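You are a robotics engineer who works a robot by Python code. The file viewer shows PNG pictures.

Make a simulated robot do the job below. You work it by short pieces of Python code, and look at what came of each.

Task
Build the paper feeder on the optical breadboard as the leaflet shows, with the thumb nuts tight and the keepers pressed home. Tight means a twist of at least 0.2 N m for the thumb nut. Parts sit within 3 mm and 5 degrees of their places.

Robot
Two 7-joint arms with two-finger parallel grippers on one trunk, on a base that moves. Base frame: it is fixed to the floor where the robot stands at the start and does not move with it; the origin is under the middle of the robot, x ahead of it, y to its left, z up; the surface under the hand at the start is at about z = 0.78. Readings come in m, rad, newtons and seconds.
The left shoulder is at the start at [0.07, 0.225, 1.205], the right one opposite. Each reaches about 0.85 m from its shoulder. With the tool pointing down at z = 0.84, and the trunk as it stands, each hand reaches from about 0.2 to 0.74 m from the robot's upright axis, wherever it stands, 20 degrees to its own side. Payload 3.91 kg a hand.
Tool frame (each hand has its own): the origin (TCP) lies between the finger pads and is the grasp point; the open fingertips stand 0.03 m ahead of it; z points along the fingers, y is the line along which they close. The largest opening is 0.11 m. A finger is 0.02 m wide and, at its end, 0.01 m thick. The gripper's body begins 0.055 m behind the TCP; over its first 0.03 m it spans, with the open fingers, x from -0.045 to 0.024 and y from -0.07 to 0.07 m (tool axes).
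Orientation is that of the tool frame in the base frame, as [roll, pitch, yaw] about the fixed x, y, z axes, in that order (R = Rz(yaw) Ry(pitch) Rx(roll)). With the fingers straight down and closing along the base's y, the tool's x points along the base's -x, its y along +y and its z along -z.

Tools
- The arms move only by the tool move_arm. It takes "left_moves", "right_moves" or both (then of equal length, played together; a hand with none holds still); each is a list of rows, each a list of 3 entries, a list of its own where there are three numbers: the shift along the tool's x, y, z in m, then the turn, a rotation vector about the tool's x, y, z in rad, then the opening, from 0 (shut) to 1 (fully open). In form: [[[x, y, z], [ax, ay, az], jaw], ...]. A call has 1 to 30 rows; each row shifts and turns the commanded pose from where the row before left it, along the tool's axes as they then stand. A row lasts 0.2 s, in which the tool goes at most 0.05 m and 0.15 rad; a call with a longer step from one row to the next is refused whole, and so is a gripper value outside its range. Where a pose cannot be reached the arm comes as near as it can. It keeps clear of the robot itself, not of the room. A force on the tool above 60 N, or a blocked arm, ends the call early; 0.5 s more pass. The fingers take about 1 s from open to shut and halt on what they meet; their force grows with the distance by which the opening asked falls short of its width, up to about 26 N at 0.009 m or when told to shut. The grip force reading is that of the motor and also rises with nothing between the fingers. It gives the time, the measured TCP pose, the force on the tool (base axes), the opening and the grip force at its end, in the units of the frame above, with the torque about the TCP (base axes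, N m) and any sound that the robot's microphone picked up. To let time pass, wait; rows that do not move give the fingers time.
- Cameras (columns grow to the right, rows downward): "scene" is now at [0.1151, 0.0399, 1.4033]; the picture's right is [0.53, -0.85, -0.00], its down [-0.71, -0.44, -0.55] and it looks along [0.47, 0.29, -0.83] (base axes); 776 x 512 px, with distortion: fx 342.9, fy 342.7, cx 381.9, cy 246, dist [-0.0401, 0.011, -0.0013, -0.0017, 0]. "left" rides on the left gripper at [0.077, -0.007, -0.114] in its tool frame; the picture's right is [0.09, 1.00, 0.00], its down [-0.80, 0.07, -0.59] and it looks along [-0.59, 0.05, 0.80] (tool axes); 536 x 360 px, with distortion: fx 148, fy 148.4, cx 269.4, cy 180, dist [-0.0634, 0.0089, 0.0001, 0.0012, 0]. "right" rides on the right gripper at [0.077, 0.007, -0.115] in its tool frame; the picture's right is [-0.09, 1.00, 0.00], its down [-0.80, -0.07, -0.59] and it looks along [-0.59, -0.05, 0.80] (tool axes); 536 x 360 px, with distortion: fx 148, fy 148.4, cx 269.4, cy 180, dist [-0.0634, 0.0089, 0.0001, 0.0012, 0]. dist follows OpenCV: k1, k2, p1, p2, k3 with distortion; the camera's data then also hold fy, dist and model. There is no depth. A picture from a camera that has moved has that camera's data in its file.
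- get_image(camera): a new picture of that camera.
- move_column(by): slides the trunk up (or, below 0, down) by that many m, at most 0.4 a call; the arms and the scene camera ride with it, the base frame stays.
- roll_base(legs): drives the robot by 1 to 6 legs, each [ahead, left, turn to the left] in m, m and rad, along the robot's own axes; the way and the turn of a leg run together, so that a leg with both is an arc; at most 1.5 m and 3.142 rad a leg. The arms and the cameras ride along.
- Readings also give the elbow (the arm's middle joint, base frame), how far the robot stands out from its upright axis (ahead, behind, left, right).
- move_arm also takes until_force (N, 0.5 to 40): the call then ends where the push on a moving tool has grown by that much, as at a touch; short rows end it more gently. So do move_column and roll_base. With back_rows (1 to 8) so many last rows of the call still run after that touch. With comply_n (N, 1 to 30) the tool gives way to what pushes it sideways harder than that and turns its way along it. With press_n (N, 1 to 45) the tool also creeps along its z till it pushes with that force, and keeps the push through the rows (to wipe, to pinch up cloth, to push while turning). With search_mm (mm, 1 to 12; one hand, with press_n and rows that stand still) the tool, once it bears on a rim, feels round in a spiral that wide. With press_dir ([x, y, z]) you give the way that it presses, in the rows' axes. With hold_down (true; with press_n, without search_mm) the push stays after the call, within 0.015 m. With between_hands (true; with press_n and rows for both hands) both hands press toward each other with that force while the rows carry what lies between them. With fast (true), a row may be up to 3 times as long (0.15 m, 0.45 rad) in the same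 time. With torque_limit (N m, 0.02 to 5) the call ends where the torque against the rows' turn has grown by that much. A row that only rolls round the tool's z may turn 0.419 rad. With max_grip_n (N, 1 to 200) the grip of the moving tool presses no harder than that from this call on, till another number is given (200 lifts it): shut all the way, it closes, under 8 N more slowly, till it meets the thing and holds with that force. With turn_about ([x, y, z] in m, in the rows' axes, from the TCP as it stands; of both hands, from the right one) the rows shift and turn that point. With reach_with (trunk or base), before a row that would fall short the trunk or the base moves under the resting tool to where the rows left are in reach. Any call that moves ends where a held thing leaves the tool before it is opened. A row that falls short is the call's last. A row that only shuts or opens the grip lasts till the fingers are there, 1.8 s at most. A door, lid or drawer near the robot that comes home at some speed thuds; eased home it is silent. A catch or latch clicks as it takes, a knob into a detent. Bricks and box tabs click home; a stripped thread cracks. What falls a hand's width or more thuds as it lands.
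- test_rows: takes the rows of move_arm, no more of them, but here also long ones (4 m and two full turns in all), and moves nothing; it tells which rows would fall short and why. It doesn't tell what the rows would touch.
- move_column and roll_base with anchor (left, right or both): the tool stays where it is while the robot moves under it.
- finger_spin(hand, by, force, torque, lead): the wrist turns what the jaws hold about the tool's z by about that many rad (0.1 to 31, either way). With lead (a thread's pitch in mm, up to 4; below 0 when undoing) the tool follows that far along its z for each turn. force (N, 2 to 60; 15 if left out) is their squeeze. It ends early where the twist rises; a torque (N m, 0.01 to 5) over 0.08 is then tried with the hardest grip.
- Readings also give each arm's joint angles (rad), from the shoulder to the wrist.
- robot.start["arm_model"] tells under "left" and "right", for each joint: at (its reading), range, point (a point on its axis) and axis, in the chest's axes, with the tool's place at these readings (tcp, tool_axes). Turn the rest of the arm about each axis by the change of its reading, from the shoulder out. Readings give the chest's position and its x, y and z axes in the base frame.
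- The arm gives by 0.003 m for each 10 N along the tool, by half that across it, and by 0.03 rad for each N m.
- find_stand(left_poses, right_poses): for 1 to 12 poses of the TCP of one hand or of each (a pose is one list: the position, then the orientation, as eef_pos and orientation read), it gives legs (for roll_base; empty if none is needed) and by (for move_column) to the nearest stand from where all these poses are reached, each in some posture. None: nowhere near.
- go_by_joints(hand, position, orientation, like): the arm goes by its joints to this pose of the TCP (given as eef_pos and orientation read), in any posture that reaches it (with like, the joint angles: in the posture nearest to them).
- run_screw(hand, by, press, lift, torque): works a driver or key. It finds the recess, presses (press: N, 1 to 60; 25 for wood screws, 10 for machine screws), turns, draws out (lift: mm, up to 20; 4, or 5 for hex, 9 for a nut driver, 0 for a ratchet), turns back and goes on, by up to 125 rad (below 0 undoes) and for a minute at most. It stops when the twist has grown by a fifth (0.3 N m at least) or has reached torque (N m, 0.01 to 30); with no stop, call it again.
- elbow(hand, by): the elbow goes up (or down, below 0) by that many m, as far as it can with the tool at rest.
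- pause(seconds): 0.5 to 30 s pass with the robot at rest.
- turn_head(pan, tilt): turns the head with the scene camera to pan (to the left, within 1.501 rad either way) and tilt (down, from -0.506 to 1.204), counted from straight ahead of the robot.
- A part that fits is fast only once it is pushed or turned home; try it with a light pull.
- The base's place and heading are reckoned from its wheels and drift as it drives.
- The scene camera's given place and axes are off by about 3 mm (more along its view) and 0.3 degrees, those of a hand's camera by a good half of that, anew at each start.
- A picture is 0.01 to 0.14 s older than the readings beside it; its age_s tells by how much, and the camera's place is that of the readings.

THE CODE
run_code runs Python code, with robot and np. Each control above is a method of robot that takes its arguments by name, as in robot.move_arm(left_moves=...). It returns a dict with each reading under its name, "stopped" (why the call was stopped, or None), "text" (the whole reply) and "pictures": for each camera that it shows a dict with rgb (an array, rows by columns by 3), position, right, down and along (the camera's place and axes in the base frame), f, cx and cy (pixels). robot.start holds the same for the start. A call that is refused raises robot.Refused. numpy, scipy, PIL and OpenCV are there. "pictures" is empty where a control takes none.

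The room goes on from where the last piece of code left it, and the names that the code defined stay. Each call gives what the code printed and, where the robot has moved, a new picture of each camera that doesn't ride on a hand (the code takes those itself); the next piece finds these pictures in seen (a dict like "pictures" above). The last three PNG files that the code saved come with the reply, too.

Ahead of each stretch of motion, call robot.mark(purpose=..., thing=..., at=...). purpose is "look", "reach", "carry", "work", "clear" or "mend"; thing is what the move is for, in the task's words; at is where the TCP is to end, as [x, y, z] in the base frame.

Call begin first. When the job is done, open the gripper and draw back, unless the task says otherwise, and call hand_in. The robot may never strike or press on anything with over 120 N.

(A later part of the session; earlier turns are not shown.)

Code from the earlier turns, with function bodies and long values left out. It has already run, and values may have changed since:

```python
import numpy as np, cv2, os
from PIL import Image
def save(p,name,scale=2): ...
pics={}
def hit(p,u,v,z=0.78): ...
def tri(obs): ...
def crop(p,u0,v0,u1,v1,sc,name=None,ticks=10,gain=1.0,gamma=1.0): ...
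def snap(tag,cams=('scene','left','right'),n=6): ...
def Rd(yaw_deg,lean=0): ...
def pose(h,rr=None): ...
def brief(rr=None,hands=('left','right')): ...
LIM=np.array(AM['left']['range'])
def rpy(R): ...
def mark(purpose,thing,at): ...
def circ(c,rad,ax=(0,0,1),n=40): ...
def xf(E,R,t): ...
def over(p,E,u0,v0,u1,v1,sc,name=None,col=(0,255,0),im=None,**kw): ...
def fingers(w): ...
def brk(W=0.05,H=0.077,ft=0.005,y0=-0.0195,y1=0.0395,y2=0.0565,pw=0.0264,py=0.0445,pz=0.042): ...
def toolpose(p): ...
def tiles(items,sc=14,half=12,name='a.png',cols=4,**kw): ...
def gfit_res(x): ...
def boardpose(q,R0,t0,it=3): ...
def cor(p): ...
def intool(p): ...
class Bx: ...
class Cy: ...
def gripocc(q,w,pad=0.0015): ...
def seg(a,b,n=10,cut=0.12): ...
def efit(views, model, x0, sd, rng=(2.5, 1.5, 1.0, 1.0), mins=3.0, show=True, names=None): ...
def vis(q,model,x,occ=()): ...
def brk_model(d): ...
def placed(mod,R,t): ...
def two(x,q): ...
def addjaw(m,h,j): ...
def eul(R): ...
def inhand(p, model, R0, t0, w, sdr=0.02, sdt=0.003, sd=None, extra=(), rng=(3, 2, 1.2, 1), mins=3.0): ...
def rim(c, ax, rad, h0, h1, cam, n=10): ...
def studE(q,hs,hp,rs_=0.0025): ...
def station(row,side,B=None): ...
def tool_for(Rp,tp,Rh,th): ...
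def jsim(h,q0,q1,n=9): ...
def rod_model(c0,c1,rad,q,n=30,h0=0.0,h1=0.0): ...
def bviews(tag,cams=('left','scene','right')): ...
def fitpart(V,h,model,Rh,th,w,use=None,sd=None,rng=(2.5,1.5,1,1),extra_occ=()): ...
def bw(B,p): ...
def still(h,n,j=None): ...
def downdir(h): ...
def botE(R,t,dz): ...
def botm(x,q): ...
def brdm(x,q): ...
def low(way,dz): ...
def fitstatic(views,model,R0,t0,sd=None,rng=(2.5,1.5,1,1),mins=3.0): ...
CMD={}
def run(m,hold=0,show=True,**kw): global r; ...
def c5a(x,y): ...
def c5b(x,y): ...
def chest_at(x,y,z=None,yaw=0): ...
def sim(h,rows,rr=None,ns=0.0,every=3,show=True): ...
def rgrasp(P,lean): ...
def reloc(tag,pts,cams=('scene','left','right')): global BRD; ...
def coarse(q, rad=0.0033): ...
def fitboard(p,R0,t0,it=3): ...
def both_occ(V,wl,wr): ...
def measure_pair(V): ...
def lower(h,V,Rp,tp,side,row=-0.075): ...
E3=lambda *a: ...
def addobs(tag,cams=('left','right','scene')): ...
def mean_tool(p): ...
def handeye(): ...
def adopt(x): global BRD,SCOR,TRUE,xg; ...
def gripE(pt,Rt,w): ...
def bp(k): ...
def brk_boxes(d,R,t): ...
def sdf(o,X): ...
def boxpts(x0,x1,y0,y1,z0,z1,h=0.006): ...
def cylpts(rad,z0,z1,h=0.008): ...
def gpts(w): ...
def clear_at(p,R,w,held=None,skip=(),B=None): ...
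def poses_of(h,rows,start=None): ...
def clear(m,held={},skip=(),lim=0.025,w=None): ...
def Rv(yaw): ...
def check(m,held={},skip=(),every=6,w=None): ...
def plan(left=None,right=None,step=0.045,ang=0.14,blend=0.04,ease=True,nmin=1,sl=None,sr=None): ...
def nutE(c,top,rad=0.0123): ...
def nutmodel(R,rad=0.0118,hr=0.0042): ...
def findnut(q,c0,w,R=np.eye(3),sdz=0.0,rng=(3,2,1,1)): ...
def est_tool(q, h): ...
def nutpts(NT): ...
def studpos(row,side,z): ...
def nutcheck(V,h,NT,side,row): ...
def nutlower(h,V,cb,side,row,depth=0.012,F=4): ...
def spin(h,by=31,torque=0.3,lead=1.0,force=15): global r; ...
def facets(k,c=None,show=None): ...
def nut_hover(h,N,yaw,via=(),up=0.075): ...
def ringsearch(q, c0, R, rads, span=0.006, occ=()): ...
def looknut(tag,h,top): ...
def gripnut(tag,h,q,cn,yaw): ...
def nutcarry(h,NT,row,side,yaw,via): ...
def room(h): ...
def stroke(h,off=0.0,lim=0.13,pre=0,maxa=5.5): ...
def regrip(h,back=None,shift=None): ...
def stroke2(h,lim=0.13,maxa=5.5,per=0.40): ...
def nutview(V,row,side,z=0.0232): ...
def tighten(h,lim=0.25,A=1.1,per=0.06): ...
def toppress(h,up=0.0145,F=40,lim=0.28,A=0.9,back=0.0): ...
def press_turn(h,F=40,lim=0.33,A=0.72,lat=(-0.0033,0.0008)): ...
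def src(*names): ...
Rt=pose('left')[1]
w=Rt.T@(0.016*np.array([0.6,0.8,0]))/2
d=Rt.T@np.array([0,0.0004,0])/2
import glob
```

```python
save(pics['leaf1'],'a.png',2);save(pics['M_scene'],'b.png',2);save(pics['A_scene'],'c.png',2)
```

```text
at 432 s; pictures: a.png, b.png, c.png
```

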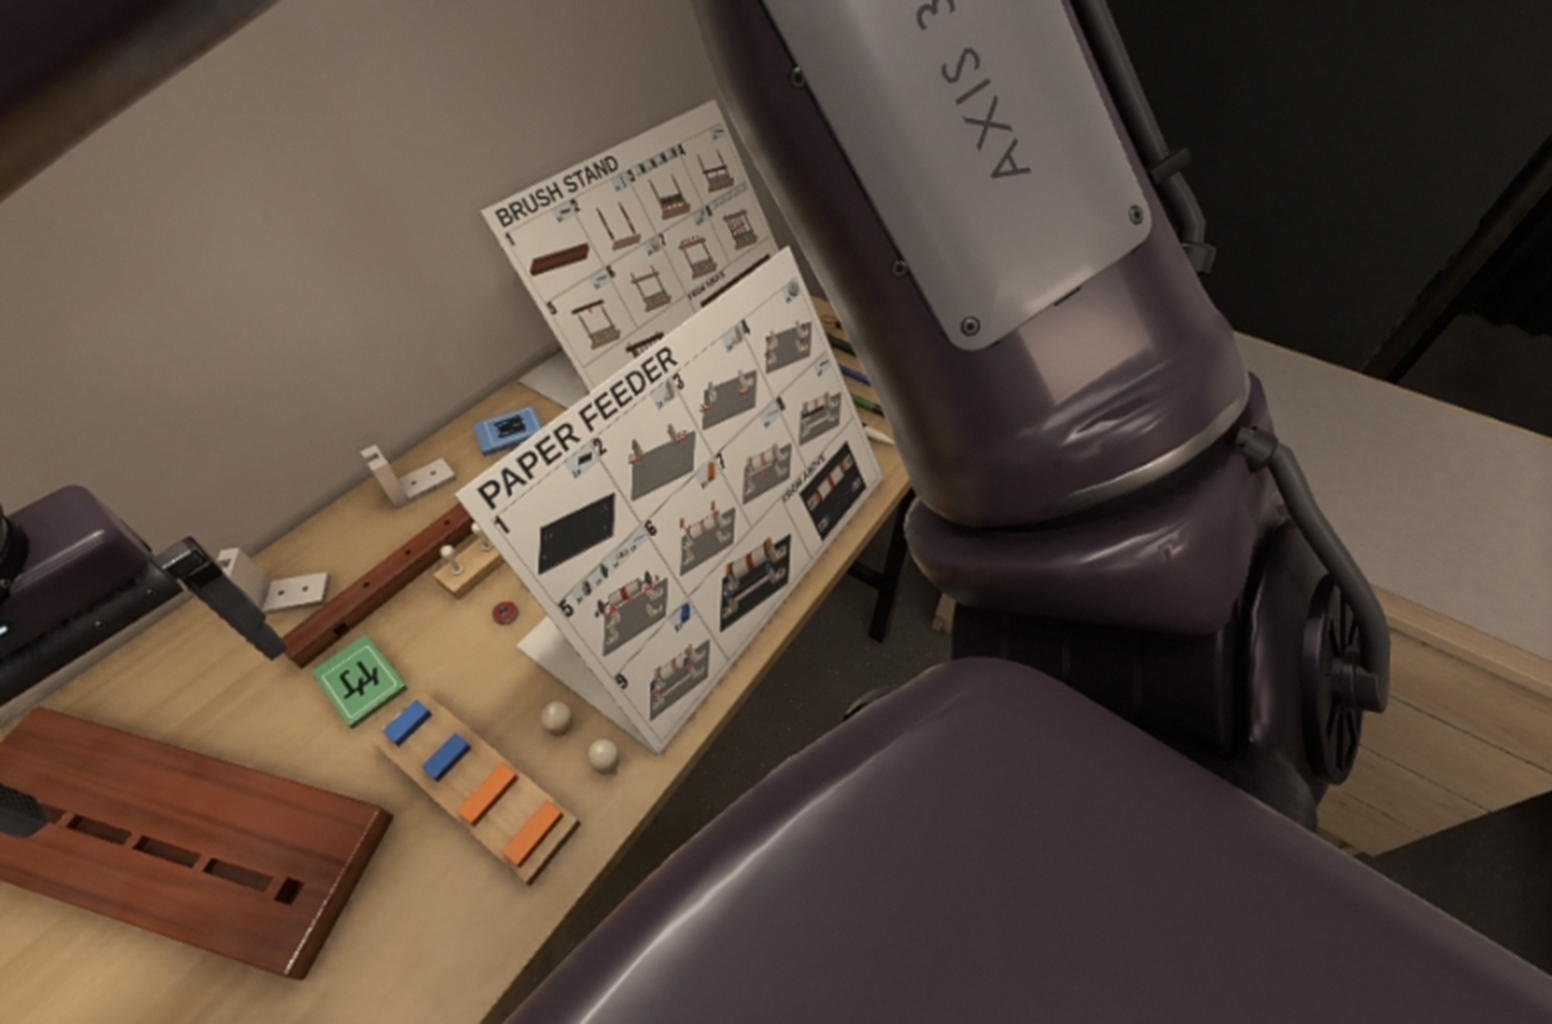

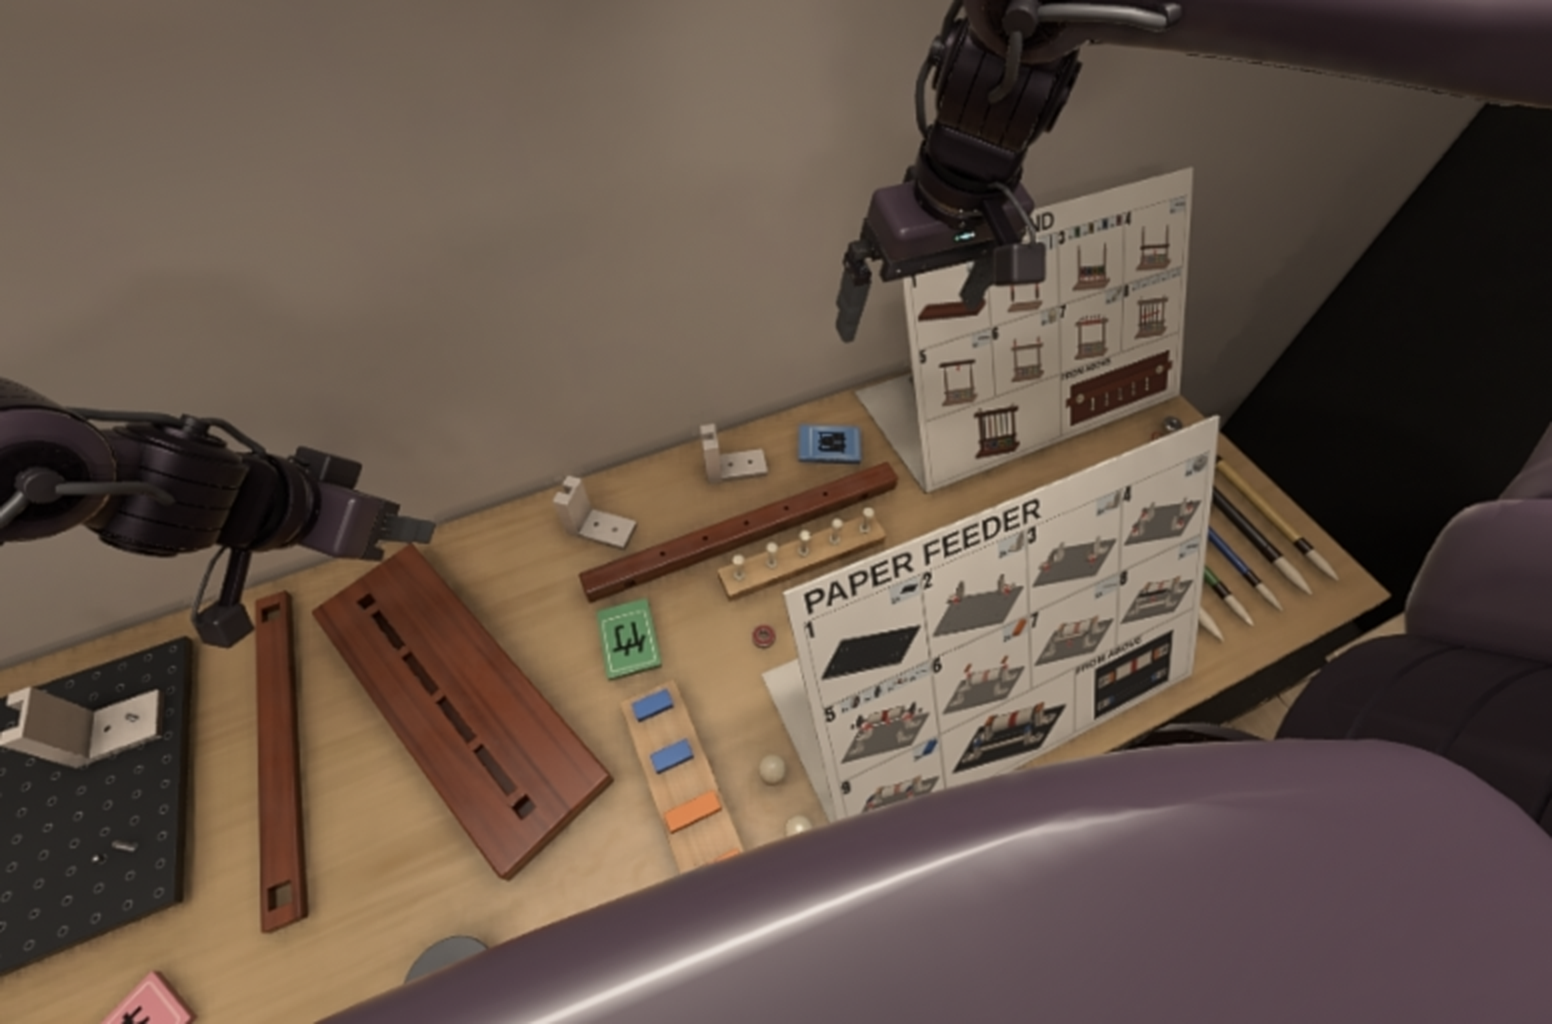

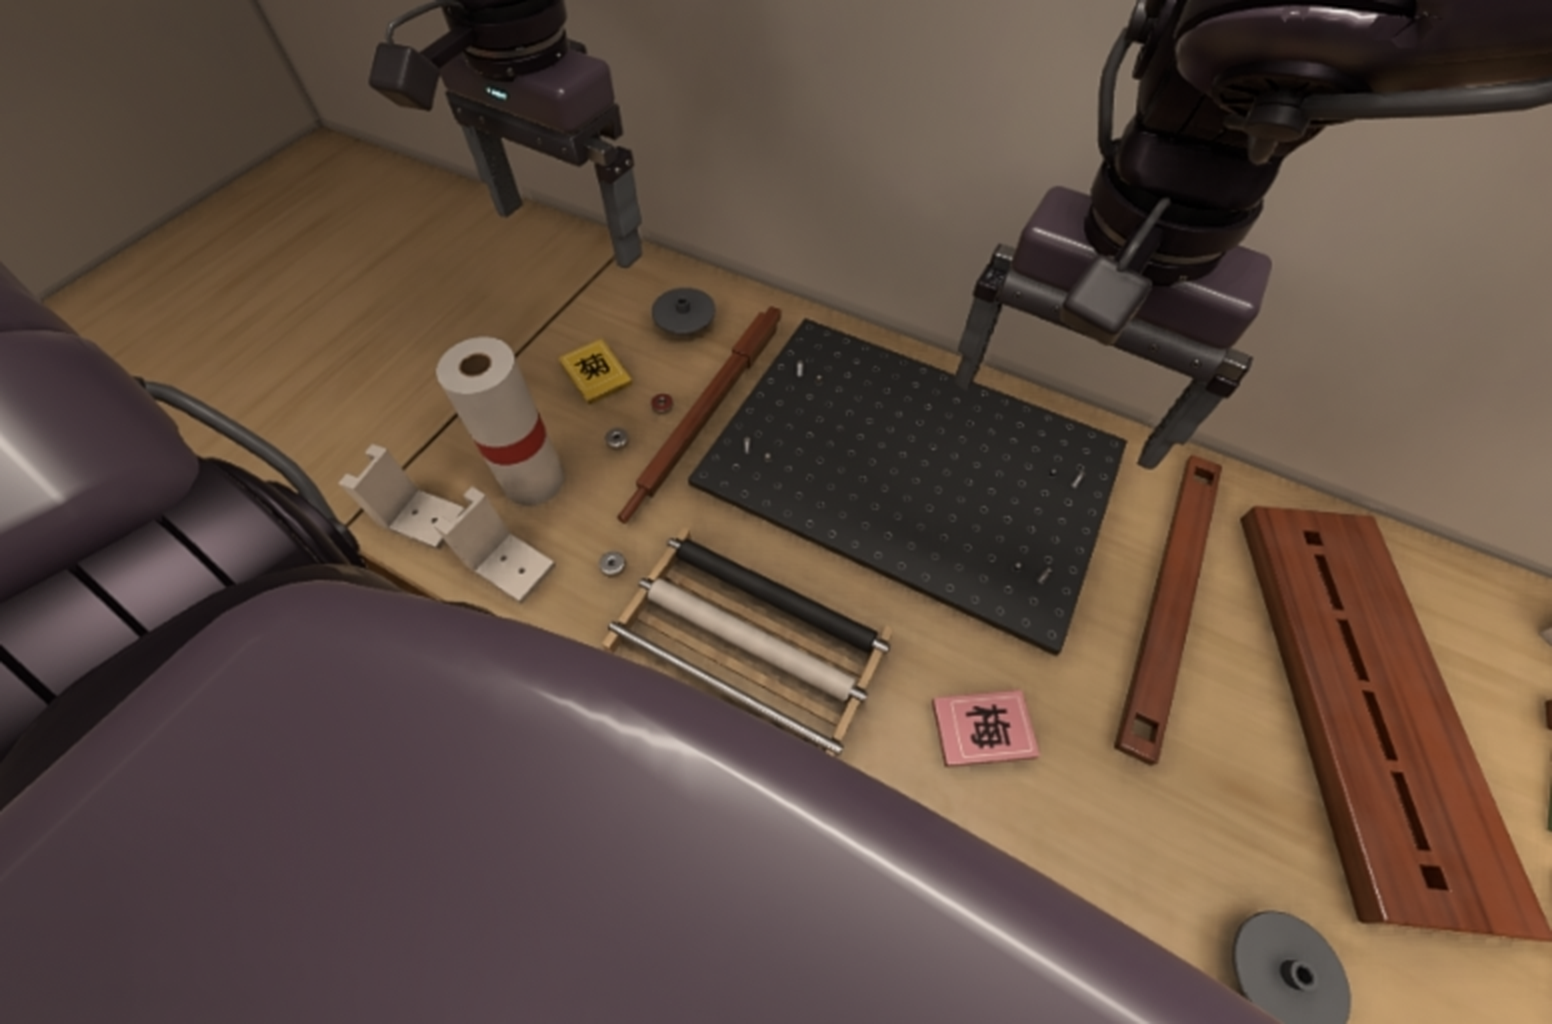

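```python
q=pics['leaf1']
for uv in [(470,315),(700,380),(655,410)]: print(hit(q,*uv,0.0))
print(hit(q,617,165,0.85),hit(q,775,218,0.85),hit(q,690,298,0.85))
p0,R0=pose('left');pr,Rr=pose('right')
m=plan(left=[(p0+[0,0,0.10],R0,0.2),(np.array([0.58,0.62,0.99]),Rd(20,0),0.3),(np.array([0.63,0.89,0.97]),Rd(0,0),0.36)],right=[(np.array([0.62,0.10,1.10]),Rd(0,5),0.33)])
check(m)
```

```text
[ 0.2772 -0.9524  0.    ]
[-0.6467 -1.278   0.    ]
[-0.517  -1.0289  0.    ]
[ 0.0747 -1.102   0.85  ] [-0.2962 -1.1228  0.85  ] [-0.1577 -0.7205  0.85  ]
15 rows: left hand would fall short: row 9, 10, 11, 12, 13, 14, 15 (row 9: joint 3, 7 at its end (1 is at the shoulder); short by 0.042 m and 0.052 rad; another posture of the arm reaches the last pose; with reach_with the robot looks for a place from which the rows are in reach)
 clearance left {'fing-FR': (16, 0)}
 clearance right {}
   5 [0.567 0.552 0.981] [ 2.12  0.28 -2.36  1.89 -0.84  0.32 -2.71] e 0.000 elbow [0.45 0.76 1.42]
   11 [0.608 0.798 0.98 ] [ 2.41  0.66 -2.57  1.83 -0.71  0.53 -3.  ] e 0.330 elbow [0.37 0.87 1.45]
   14 [0.625 0.888 0.973] [ 2.57  0.71 -2.57  1.75 -0.71  0.76 -3.  ] e 0.511 elbow [0.34 0.88 1.46]
   5 [0.616 0.132 1.039] [ 1.87  1.14 -1.86  1.81 -1.38  0.    2.23] e 0.000 elbow [ 0.33 -0.02  1.31]
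   11 [0.615 0.107 1.084] [ 2.06  1.1  -1.98  1.72 -1.47  0.16  2.15] e 0.008 elbow [ 0.33 -0.02  1.34]
   14 [0.614 0.098 1.1  ] [ 2.21  1.06 -2.13  1.68 -1.47  0.24  2.13] e 0.003 elbow [ 0.32 -0.01  1.36]
at 432 s; pictures: scene
```

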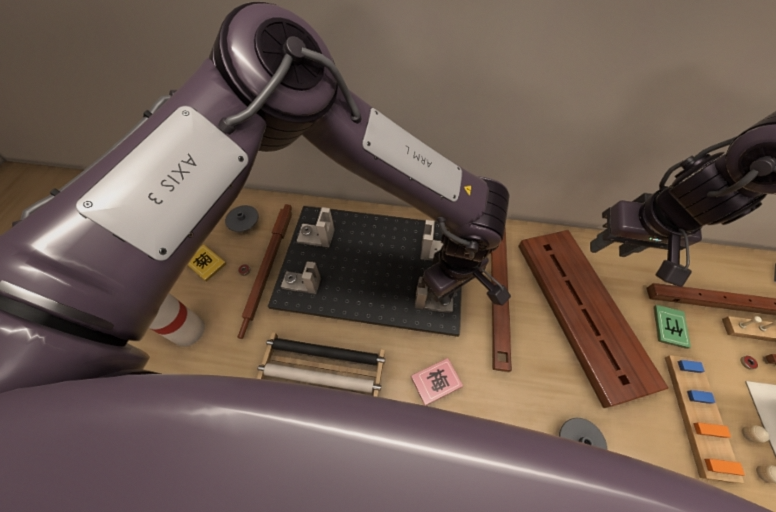

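```python
print(LIM)
m=plan(left=[(p0+[0,0,0.10],R0,0.2),(np.array([0.60,0.62,0.98]),Rd(80,0),0.3),(np.array([0.66,0.88,0.93]),Rd(110,0),0.36)],right=[(np.array([0.62,0.10,1.10]),Rd(0,12),0.33)])
check(m,every=4)
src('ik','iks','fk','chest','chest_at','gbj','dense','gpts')
```

```text
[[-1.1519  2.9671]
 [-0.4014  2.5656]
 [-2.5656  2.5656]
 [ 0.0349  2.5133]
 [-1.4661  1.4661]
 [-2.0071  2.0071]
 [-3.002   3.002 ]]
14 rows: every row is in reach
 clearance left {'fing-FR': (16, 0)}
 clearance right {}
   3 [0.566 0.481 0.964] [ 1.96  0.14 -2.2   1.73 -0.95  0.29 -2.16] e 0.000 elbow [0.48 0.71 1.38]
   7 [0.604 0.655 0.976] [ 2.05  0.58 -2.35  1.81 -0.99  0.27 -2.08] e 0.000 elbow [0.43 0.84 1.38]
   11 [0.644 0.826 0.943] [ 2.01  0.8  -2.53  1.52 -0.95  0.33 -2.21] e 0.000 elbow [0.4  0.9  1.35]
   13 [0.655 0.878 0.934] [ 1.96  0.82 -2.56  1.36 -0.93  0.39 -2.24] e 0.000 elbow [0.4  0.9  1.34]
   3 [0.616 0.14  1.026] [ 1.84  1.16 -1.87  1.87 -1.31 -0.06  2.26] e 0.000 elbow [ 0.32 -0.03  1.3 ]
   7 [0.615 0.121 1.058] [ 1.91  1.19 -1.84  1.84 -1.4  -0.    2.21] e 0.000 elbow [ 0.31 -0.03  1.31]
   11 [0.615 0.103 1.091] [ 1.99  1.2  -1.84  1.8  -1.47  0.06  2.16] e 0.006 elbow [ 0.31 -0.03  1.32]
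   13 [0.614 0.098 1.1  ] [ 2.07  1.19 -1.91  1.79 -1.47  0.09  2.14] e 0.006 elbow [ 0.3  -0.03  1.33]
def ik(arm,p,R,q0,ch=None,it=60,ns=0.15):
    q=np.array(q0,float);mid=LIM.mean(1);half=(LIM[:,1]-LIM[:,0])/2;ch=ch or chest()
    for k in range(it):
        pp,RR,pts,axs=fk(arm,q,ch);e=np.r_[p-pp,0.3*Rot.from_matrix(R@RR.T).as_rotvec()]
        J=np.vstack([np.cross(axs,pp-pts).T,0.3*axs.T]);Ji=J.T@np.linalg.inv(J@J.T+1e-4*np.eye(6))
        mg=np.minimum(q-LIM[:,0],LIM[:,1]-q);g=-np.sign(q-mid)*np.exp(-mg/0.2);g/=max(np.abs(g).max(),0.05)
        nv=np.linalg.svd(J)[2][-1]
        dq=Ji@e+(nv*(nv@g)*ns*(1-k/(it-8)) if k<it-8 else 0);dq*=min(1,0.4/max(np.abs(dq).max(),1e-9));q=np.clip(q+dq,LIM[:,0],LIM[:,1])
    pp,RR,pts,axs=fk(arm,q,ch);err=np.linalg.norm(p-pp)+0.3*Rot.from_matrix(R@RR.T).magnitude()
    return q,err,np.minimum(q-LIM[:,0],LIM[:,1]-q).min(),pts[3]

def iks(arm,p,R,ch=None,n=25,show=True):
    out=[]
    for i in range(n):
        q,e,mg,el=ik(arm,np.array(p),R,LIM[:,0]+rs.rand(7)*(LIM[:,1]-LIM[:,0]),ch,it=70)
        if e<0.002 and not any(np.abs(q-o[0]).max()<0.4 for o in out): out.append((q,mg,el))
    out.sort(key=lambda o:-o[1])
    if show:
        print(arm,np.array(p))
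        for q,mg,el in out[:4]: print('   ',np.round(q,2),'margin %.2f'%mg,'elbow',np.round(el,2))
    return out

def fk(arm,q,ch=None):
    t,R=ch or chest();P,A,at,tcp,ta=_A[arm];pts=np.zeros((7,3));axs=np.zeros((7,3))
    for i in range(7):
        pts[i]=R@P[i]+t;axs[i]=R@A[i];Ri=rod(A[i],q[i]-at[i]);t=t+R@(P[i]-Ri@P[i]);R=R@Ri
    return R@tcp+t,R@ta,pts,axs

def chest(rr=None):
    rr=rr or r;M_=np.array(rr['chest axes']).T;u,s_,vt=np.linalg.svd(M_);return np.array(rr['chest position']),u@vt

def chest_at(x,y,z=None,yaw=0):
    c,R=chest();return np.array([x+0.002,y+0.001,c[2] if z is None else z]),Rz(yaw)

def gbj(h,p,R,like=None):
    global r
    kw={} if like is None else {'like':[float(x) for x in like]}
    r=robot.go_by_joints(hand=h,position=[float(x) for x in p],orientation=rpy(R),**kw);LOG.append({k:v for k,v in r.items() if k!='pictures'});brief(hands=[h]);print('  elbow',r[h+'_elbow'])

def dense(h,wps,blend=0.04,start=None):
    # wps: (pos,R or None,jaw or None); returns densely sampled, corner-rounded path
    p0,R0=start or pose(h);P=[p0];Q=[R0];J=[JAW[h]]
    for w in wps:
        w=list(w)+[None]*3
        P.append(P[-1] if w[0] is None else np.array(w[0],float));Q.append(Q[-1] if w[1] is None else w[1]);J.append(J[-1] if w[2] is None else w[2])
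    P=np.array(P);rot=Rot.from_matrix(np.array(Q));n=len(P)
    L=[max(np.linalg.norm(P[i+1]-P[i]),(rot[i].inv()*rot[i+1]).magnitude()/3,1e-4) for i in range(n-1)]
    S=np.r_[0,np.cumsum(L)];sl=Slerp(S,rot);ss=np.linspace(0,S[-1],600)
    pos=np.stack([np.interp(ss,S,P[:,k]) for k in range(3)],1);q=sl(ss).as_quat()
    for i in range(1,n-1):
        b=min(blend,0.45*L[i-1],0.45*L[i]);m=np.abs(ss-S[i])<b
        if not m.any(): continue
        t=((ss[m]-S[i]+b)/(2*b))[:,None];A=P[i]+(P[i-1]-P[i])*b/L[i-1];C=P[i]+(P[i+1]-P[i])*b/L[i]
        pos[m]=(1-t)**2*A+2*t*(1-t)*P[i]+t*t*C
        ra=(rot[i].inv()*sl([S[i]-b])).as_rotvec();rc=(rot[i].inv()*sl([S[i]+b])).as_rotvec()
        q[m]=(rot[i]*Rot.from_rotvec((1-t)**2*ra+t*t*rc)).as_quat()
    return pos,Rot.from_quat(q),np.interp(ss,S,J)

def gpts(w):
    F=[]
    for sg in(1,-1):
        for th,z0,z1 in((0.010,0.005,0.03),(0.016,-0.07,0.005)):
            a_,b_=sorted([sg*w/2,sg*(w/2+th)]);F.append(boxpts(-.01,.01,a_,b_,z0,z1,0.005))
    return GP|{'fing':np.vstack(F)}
at 432 s; pictures: scene
```

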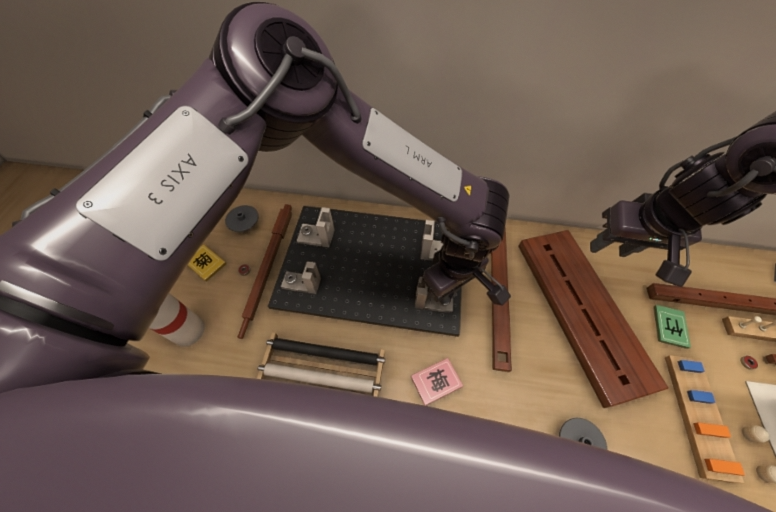

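```python
Image.fromarray(np.vstack([crop(pics['M_right'],0,0,536,360,2,ticks=50,gamma=0.7),crop(pics['s_right'],0,0,536,360,2,ticks=50,gamma=0.7)])).save('a.png')
crop(pics['leaf1'],400,100,776,450,3,'b.png',ticks=20,gamma=0.6);crop(pics['M_scene'],500,100,776,450,3,'c.png',ticks=20,gamma=0.6)
```

```text
at 432 s; pictures: a.png, b.png, c.png
```

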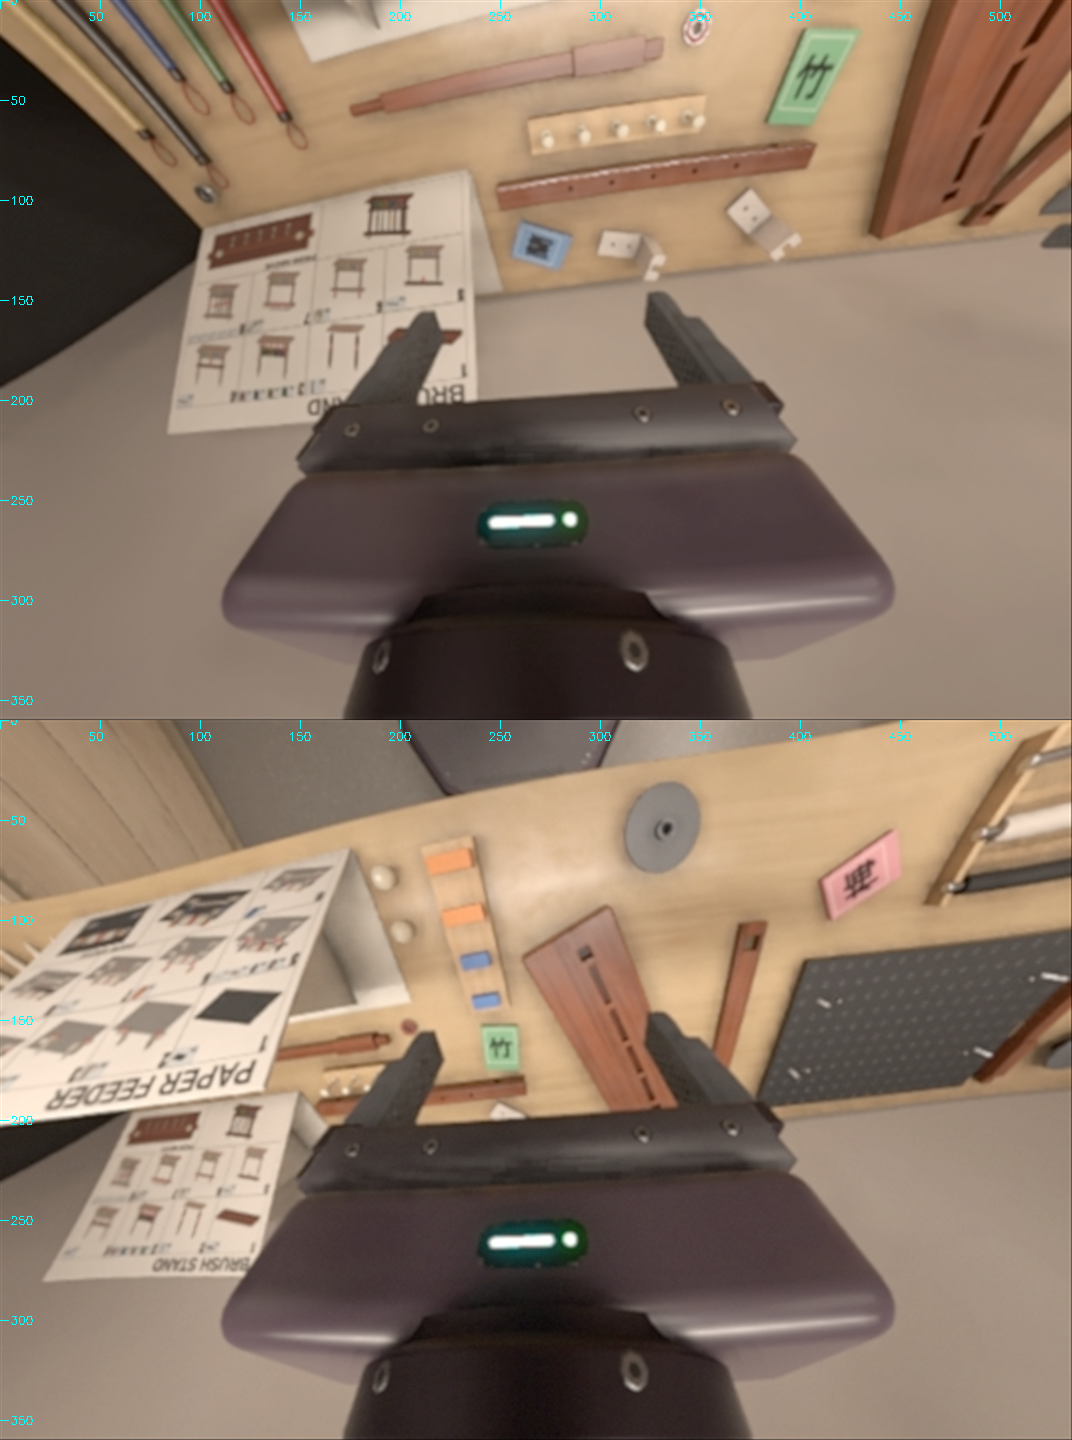

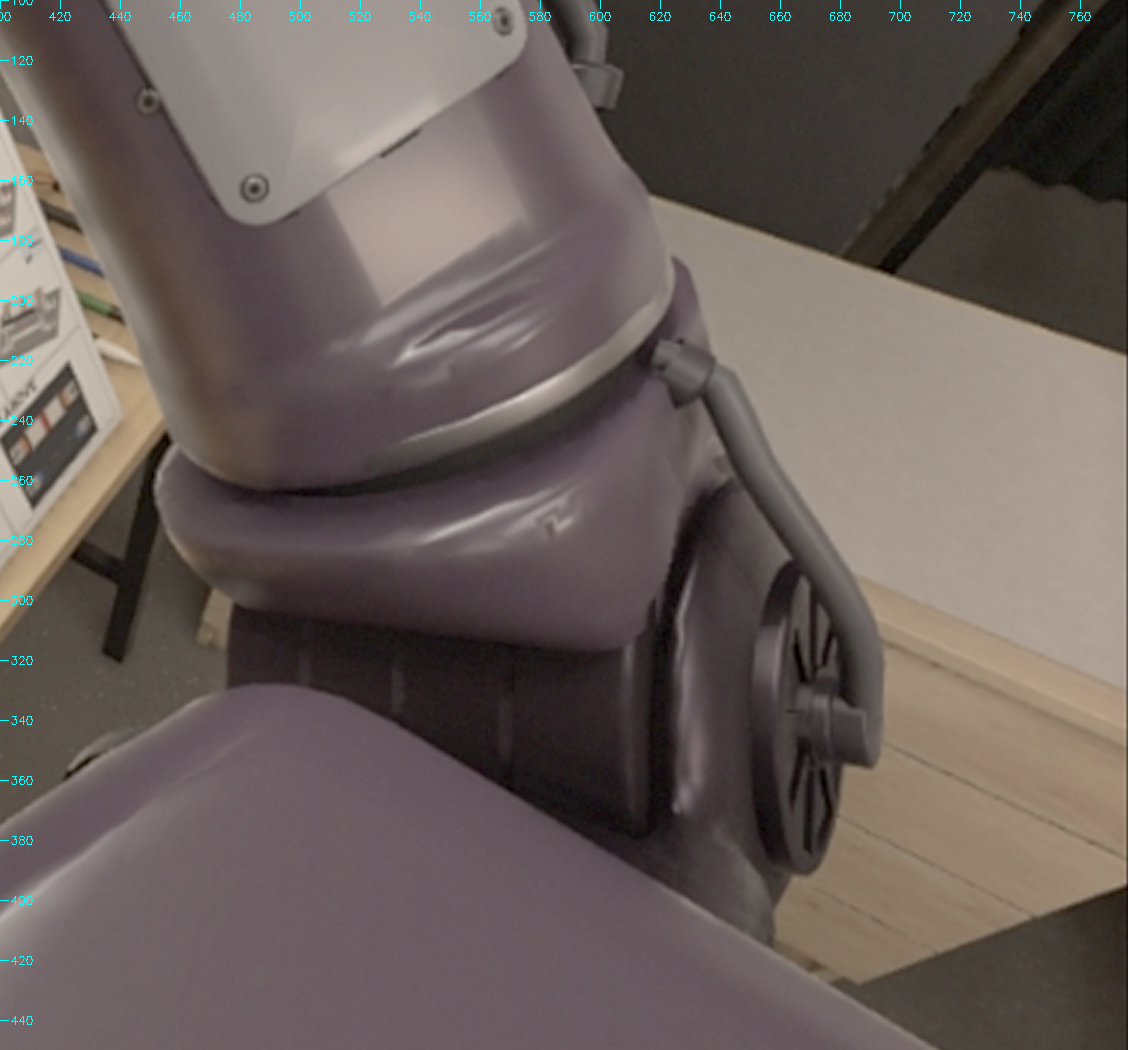

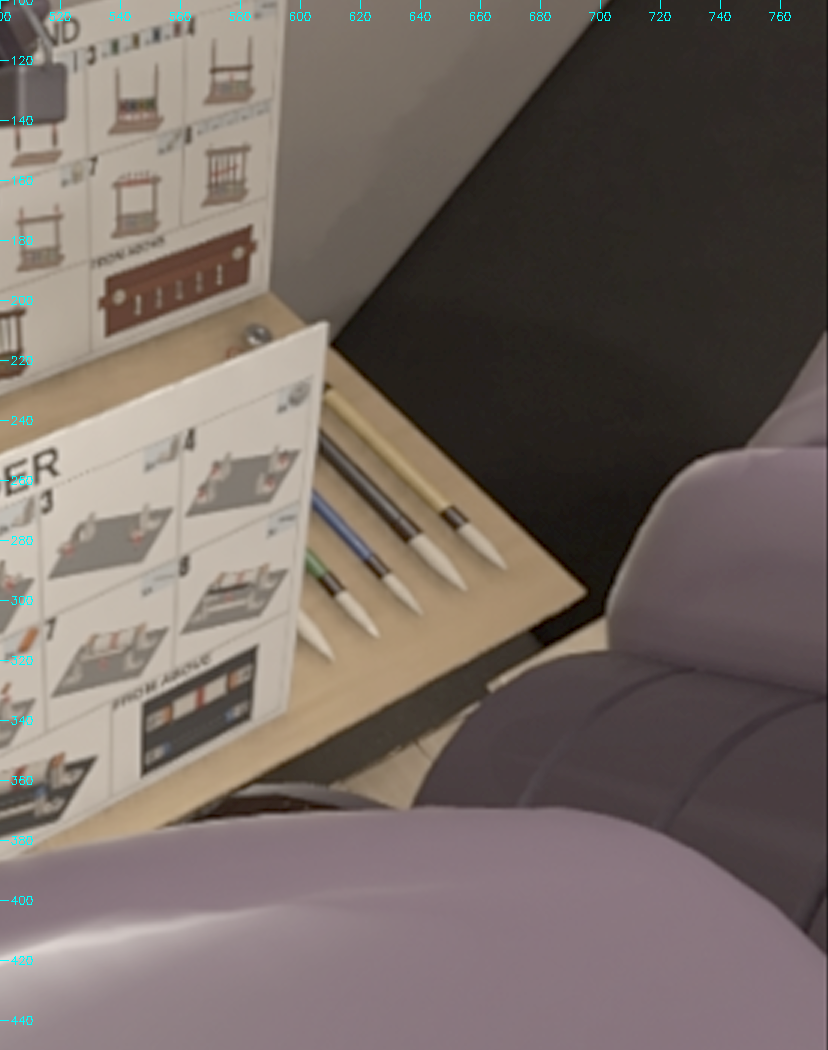

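```python
mark('clear','thumb nut',[0.66,0.88,0.93])
run(m)
a,b=snap('fl0',('scene','left'))
mark('reach','thumb nut',[0.623,-0.70,1.10])
r=robot.roll_base(legs=[[0.01,-0.80,0.0]]);CMD.clear();brief();print(r['robot x, y, heading'])
snap('n4a');save(pics['n4a_scene'],'a.png',2)
Image.fromarray(np.vstack([crop(pics['fl0_left'],100,0,436,260,3,ticks=20,gamma=0.8),crop(pics['n4a_right'],100,0,436,260,3,ticks=20,gamma=0.8)])).save('b.png')
```

```text
meas-cmd left [ 2.1  0.1 -2.6] [-0.14  0.23 -0.13]
  meas-cmd right [-0.6  2.2 -0.4] [-0.03  0.14 -0.27]
t 435.0 stopped None
  left [0.6621 0.8801 0.9274] rpy* [  0.26   0.06 109.87] F [1.0, -0.2, -1.1] M [-0.03, 0.01, 0.0] w 0.0395 gf 0.0 q [ 1.77  0.9  -2.23  1.28 -1.11  0.26 -2.38]
  right [0.6194 0.1022 1.0996] rpy* [ -0.03 -11.86  -0.26] F [0.7, -0.3, 0.6] M [0.04, 0.01, -0.02] w 0.0369 gf 0.0 q [ 2.14  1.18 -2.03  1.8  -1.42  0.1   2.15]
  > left joints allow a turn about the tool's z of: [0.698, -5.585]
  > right joints allow a turn about the tool's z of: [0.873, -5.236]
t 439.7 stopped None
  left [0.6605 0.0851 0.928 ] rpy* [  0.09   0.06 110.44] F [0.2, 0.2, 0.5] M [-0.01, 0.01, -0.01] w 0.0395 gf 0.1 q [ 1.77  0.9  -2.23  1.28 -1.11  0.26 -2.38]
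  right [ 0.6227 -0.6933  1.0999] rpy* [ -0.03 -11.92   0.32] F [0.0, 0.0, -0.4] M [0.0, -0.03, -0.02] w 0.0369 gf 0.0 q [ 2.14  1.18 -2.03  1.8  -1.42  0.1   2.16]
[0.1263, -0.3248, -0.002]
at 440 s; pictures: scene, a.png, b.png
```

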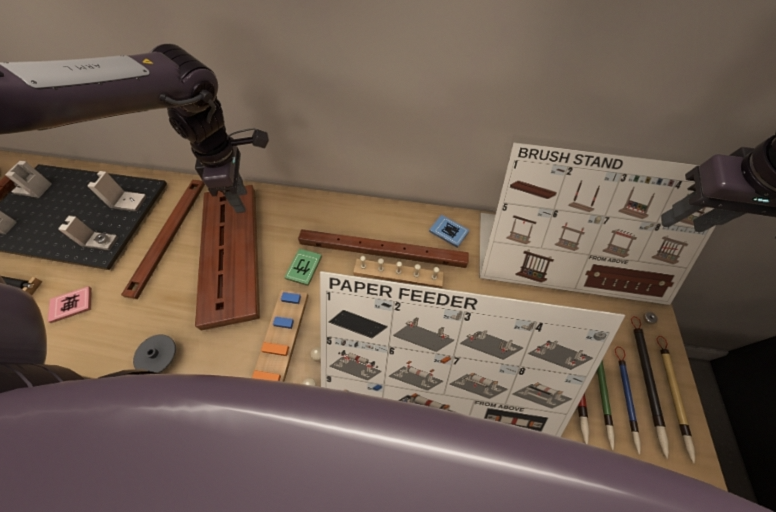

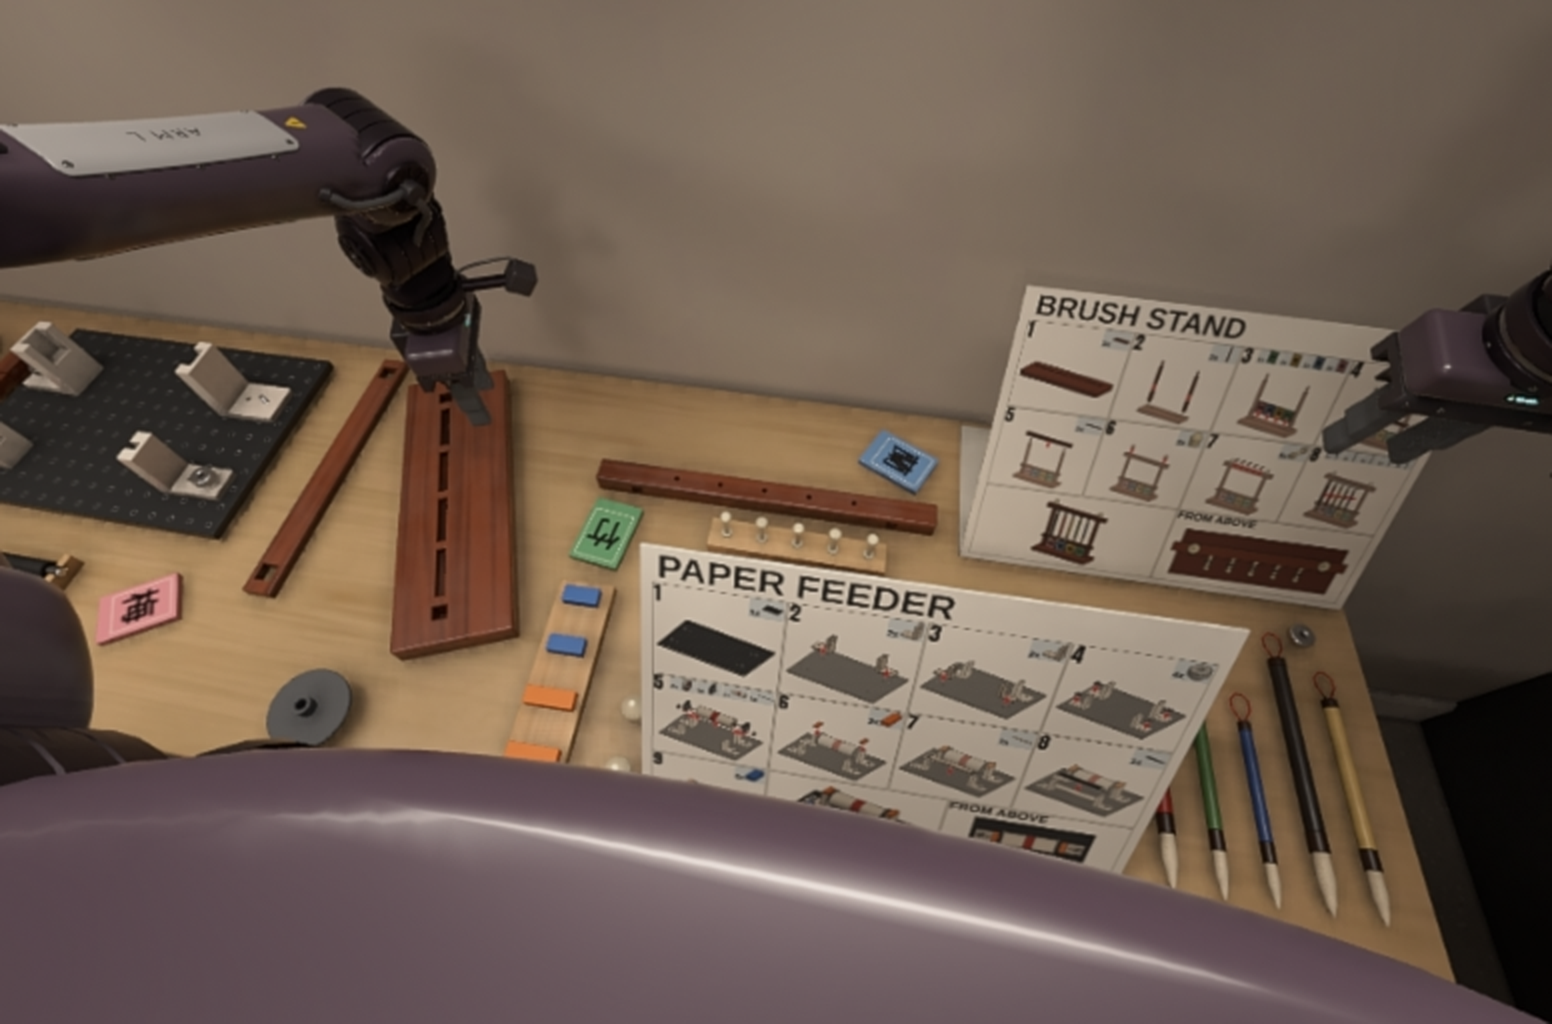

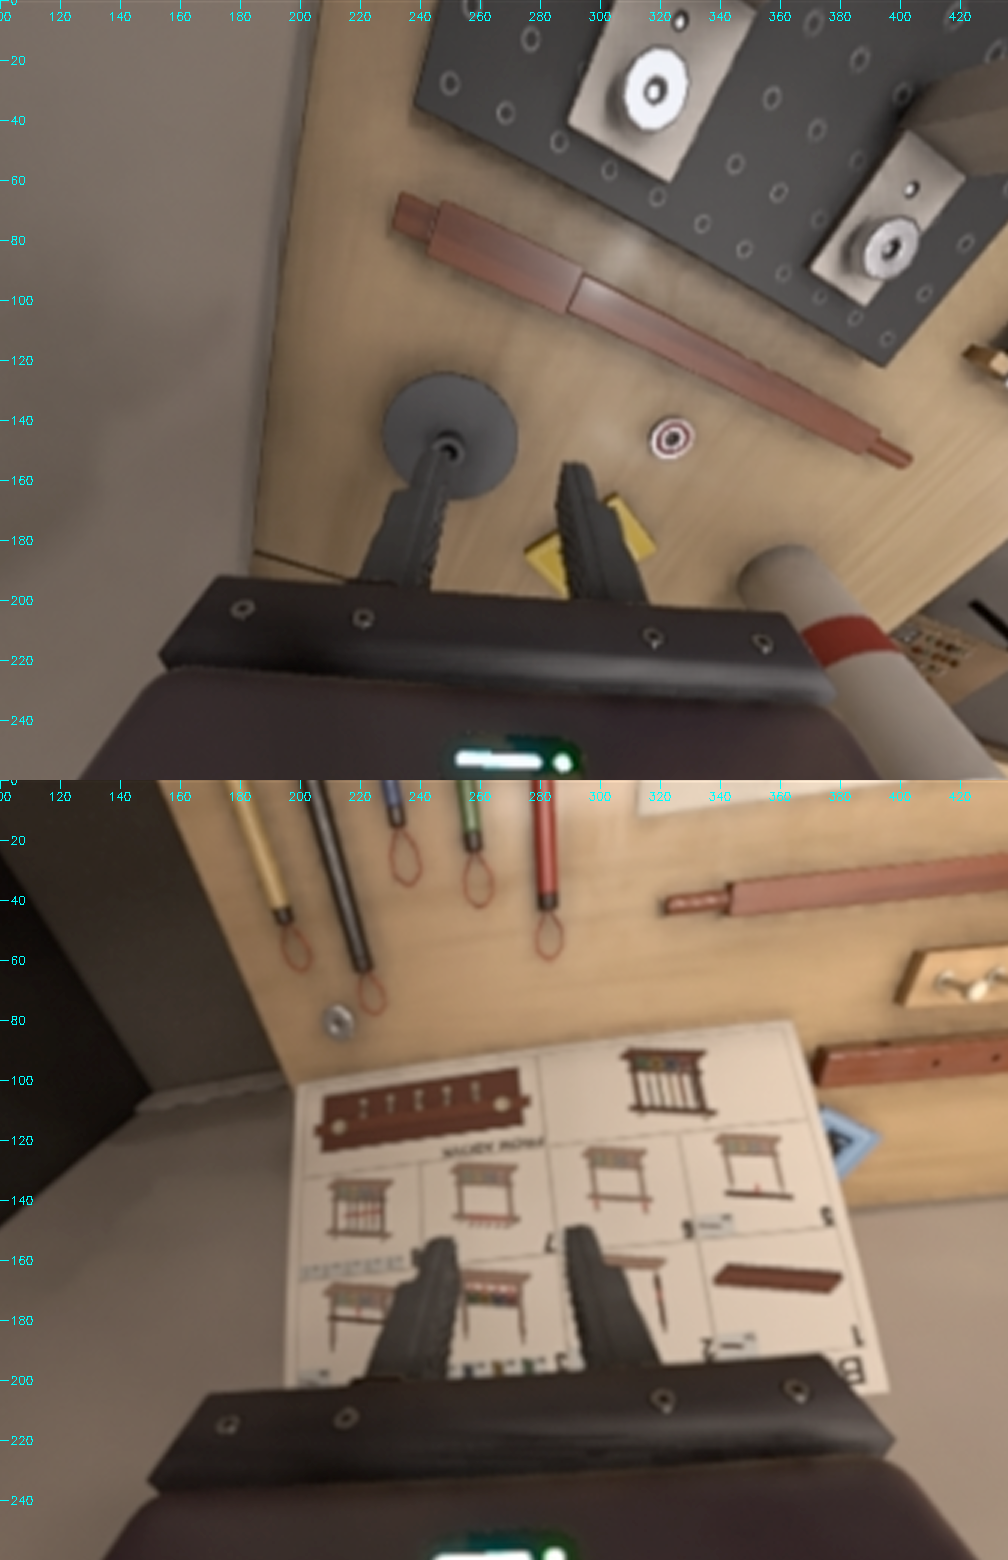

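```python
qs=cor(pics['n4a_scene']);qr=cor(pics['n4a_right'])
N4,e=tri([(qs,650.3,317.5),(qr,213.2,80.6)]);print('nut',N4,e)
print('scene',hit(qs,650.3,317.5,0.793),'hand',hit(qr,213.2,80.6,0.793))
for nm,uv in dict(loopA=(224,78),loopAside=(219.5,72),brushend=(221,64),loopB=(201,64),leafBR=(199.5,101.5),leafBL=(364,80.5),tabedge=(170,38)).items(): print(nm,hit(qr,*uv,0.785))
print('leaf top right',tri([(qr,193.5,203),(qs,730,167)])) 
print('pf leaf TR',hit(qs,624.5,314.5,1.045),'TL',hit(qs,320,272,1.045))
crop(qs,320,330,400,395,14,'a.png',ticks=0);crop(pics['leaf1'],272,262,345,335,14,'b.png',ticks=0);crop(pics['M_scene'],408,332,472,388,16,'c.png',ticks=0)
```

```text
nut [ 0.6113 -0.8211  0.7933] [array([-0.2, -0.3]), array([-0.2, -0.2])]
scene [ 0.611  -0.8217  0.793 ] hand [ 0.6119 -0.8208  0.793 ]
loopA [ 0.6112 -0.7959  0.785 ]
loopAside [ 0.5979 -0.8028  0.785 ]
brushend [ 0.583  -0.7946  0.785 ]
loopB [ 0.5777 -0.8398  0.785 ]
leafBR [ 0.657  -0.8765  0.785 ]
leafBL [ 0.6426 -0.4554  0.785 ]
tabedge [ 0.5258 -0.8867  0.785 ]
leaf top right (array([ 1.0163, -1.0408,  0.8722]), [array([-1.1,  2.8]), array([-4.5,  4. ])])
pf leaf TR [ 0.4742 -0.5994  1.045 ] TL [ 0.4563 -0.1806  1.045 ]
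at 440 s; pictures: a.png, b.png, c.png
```

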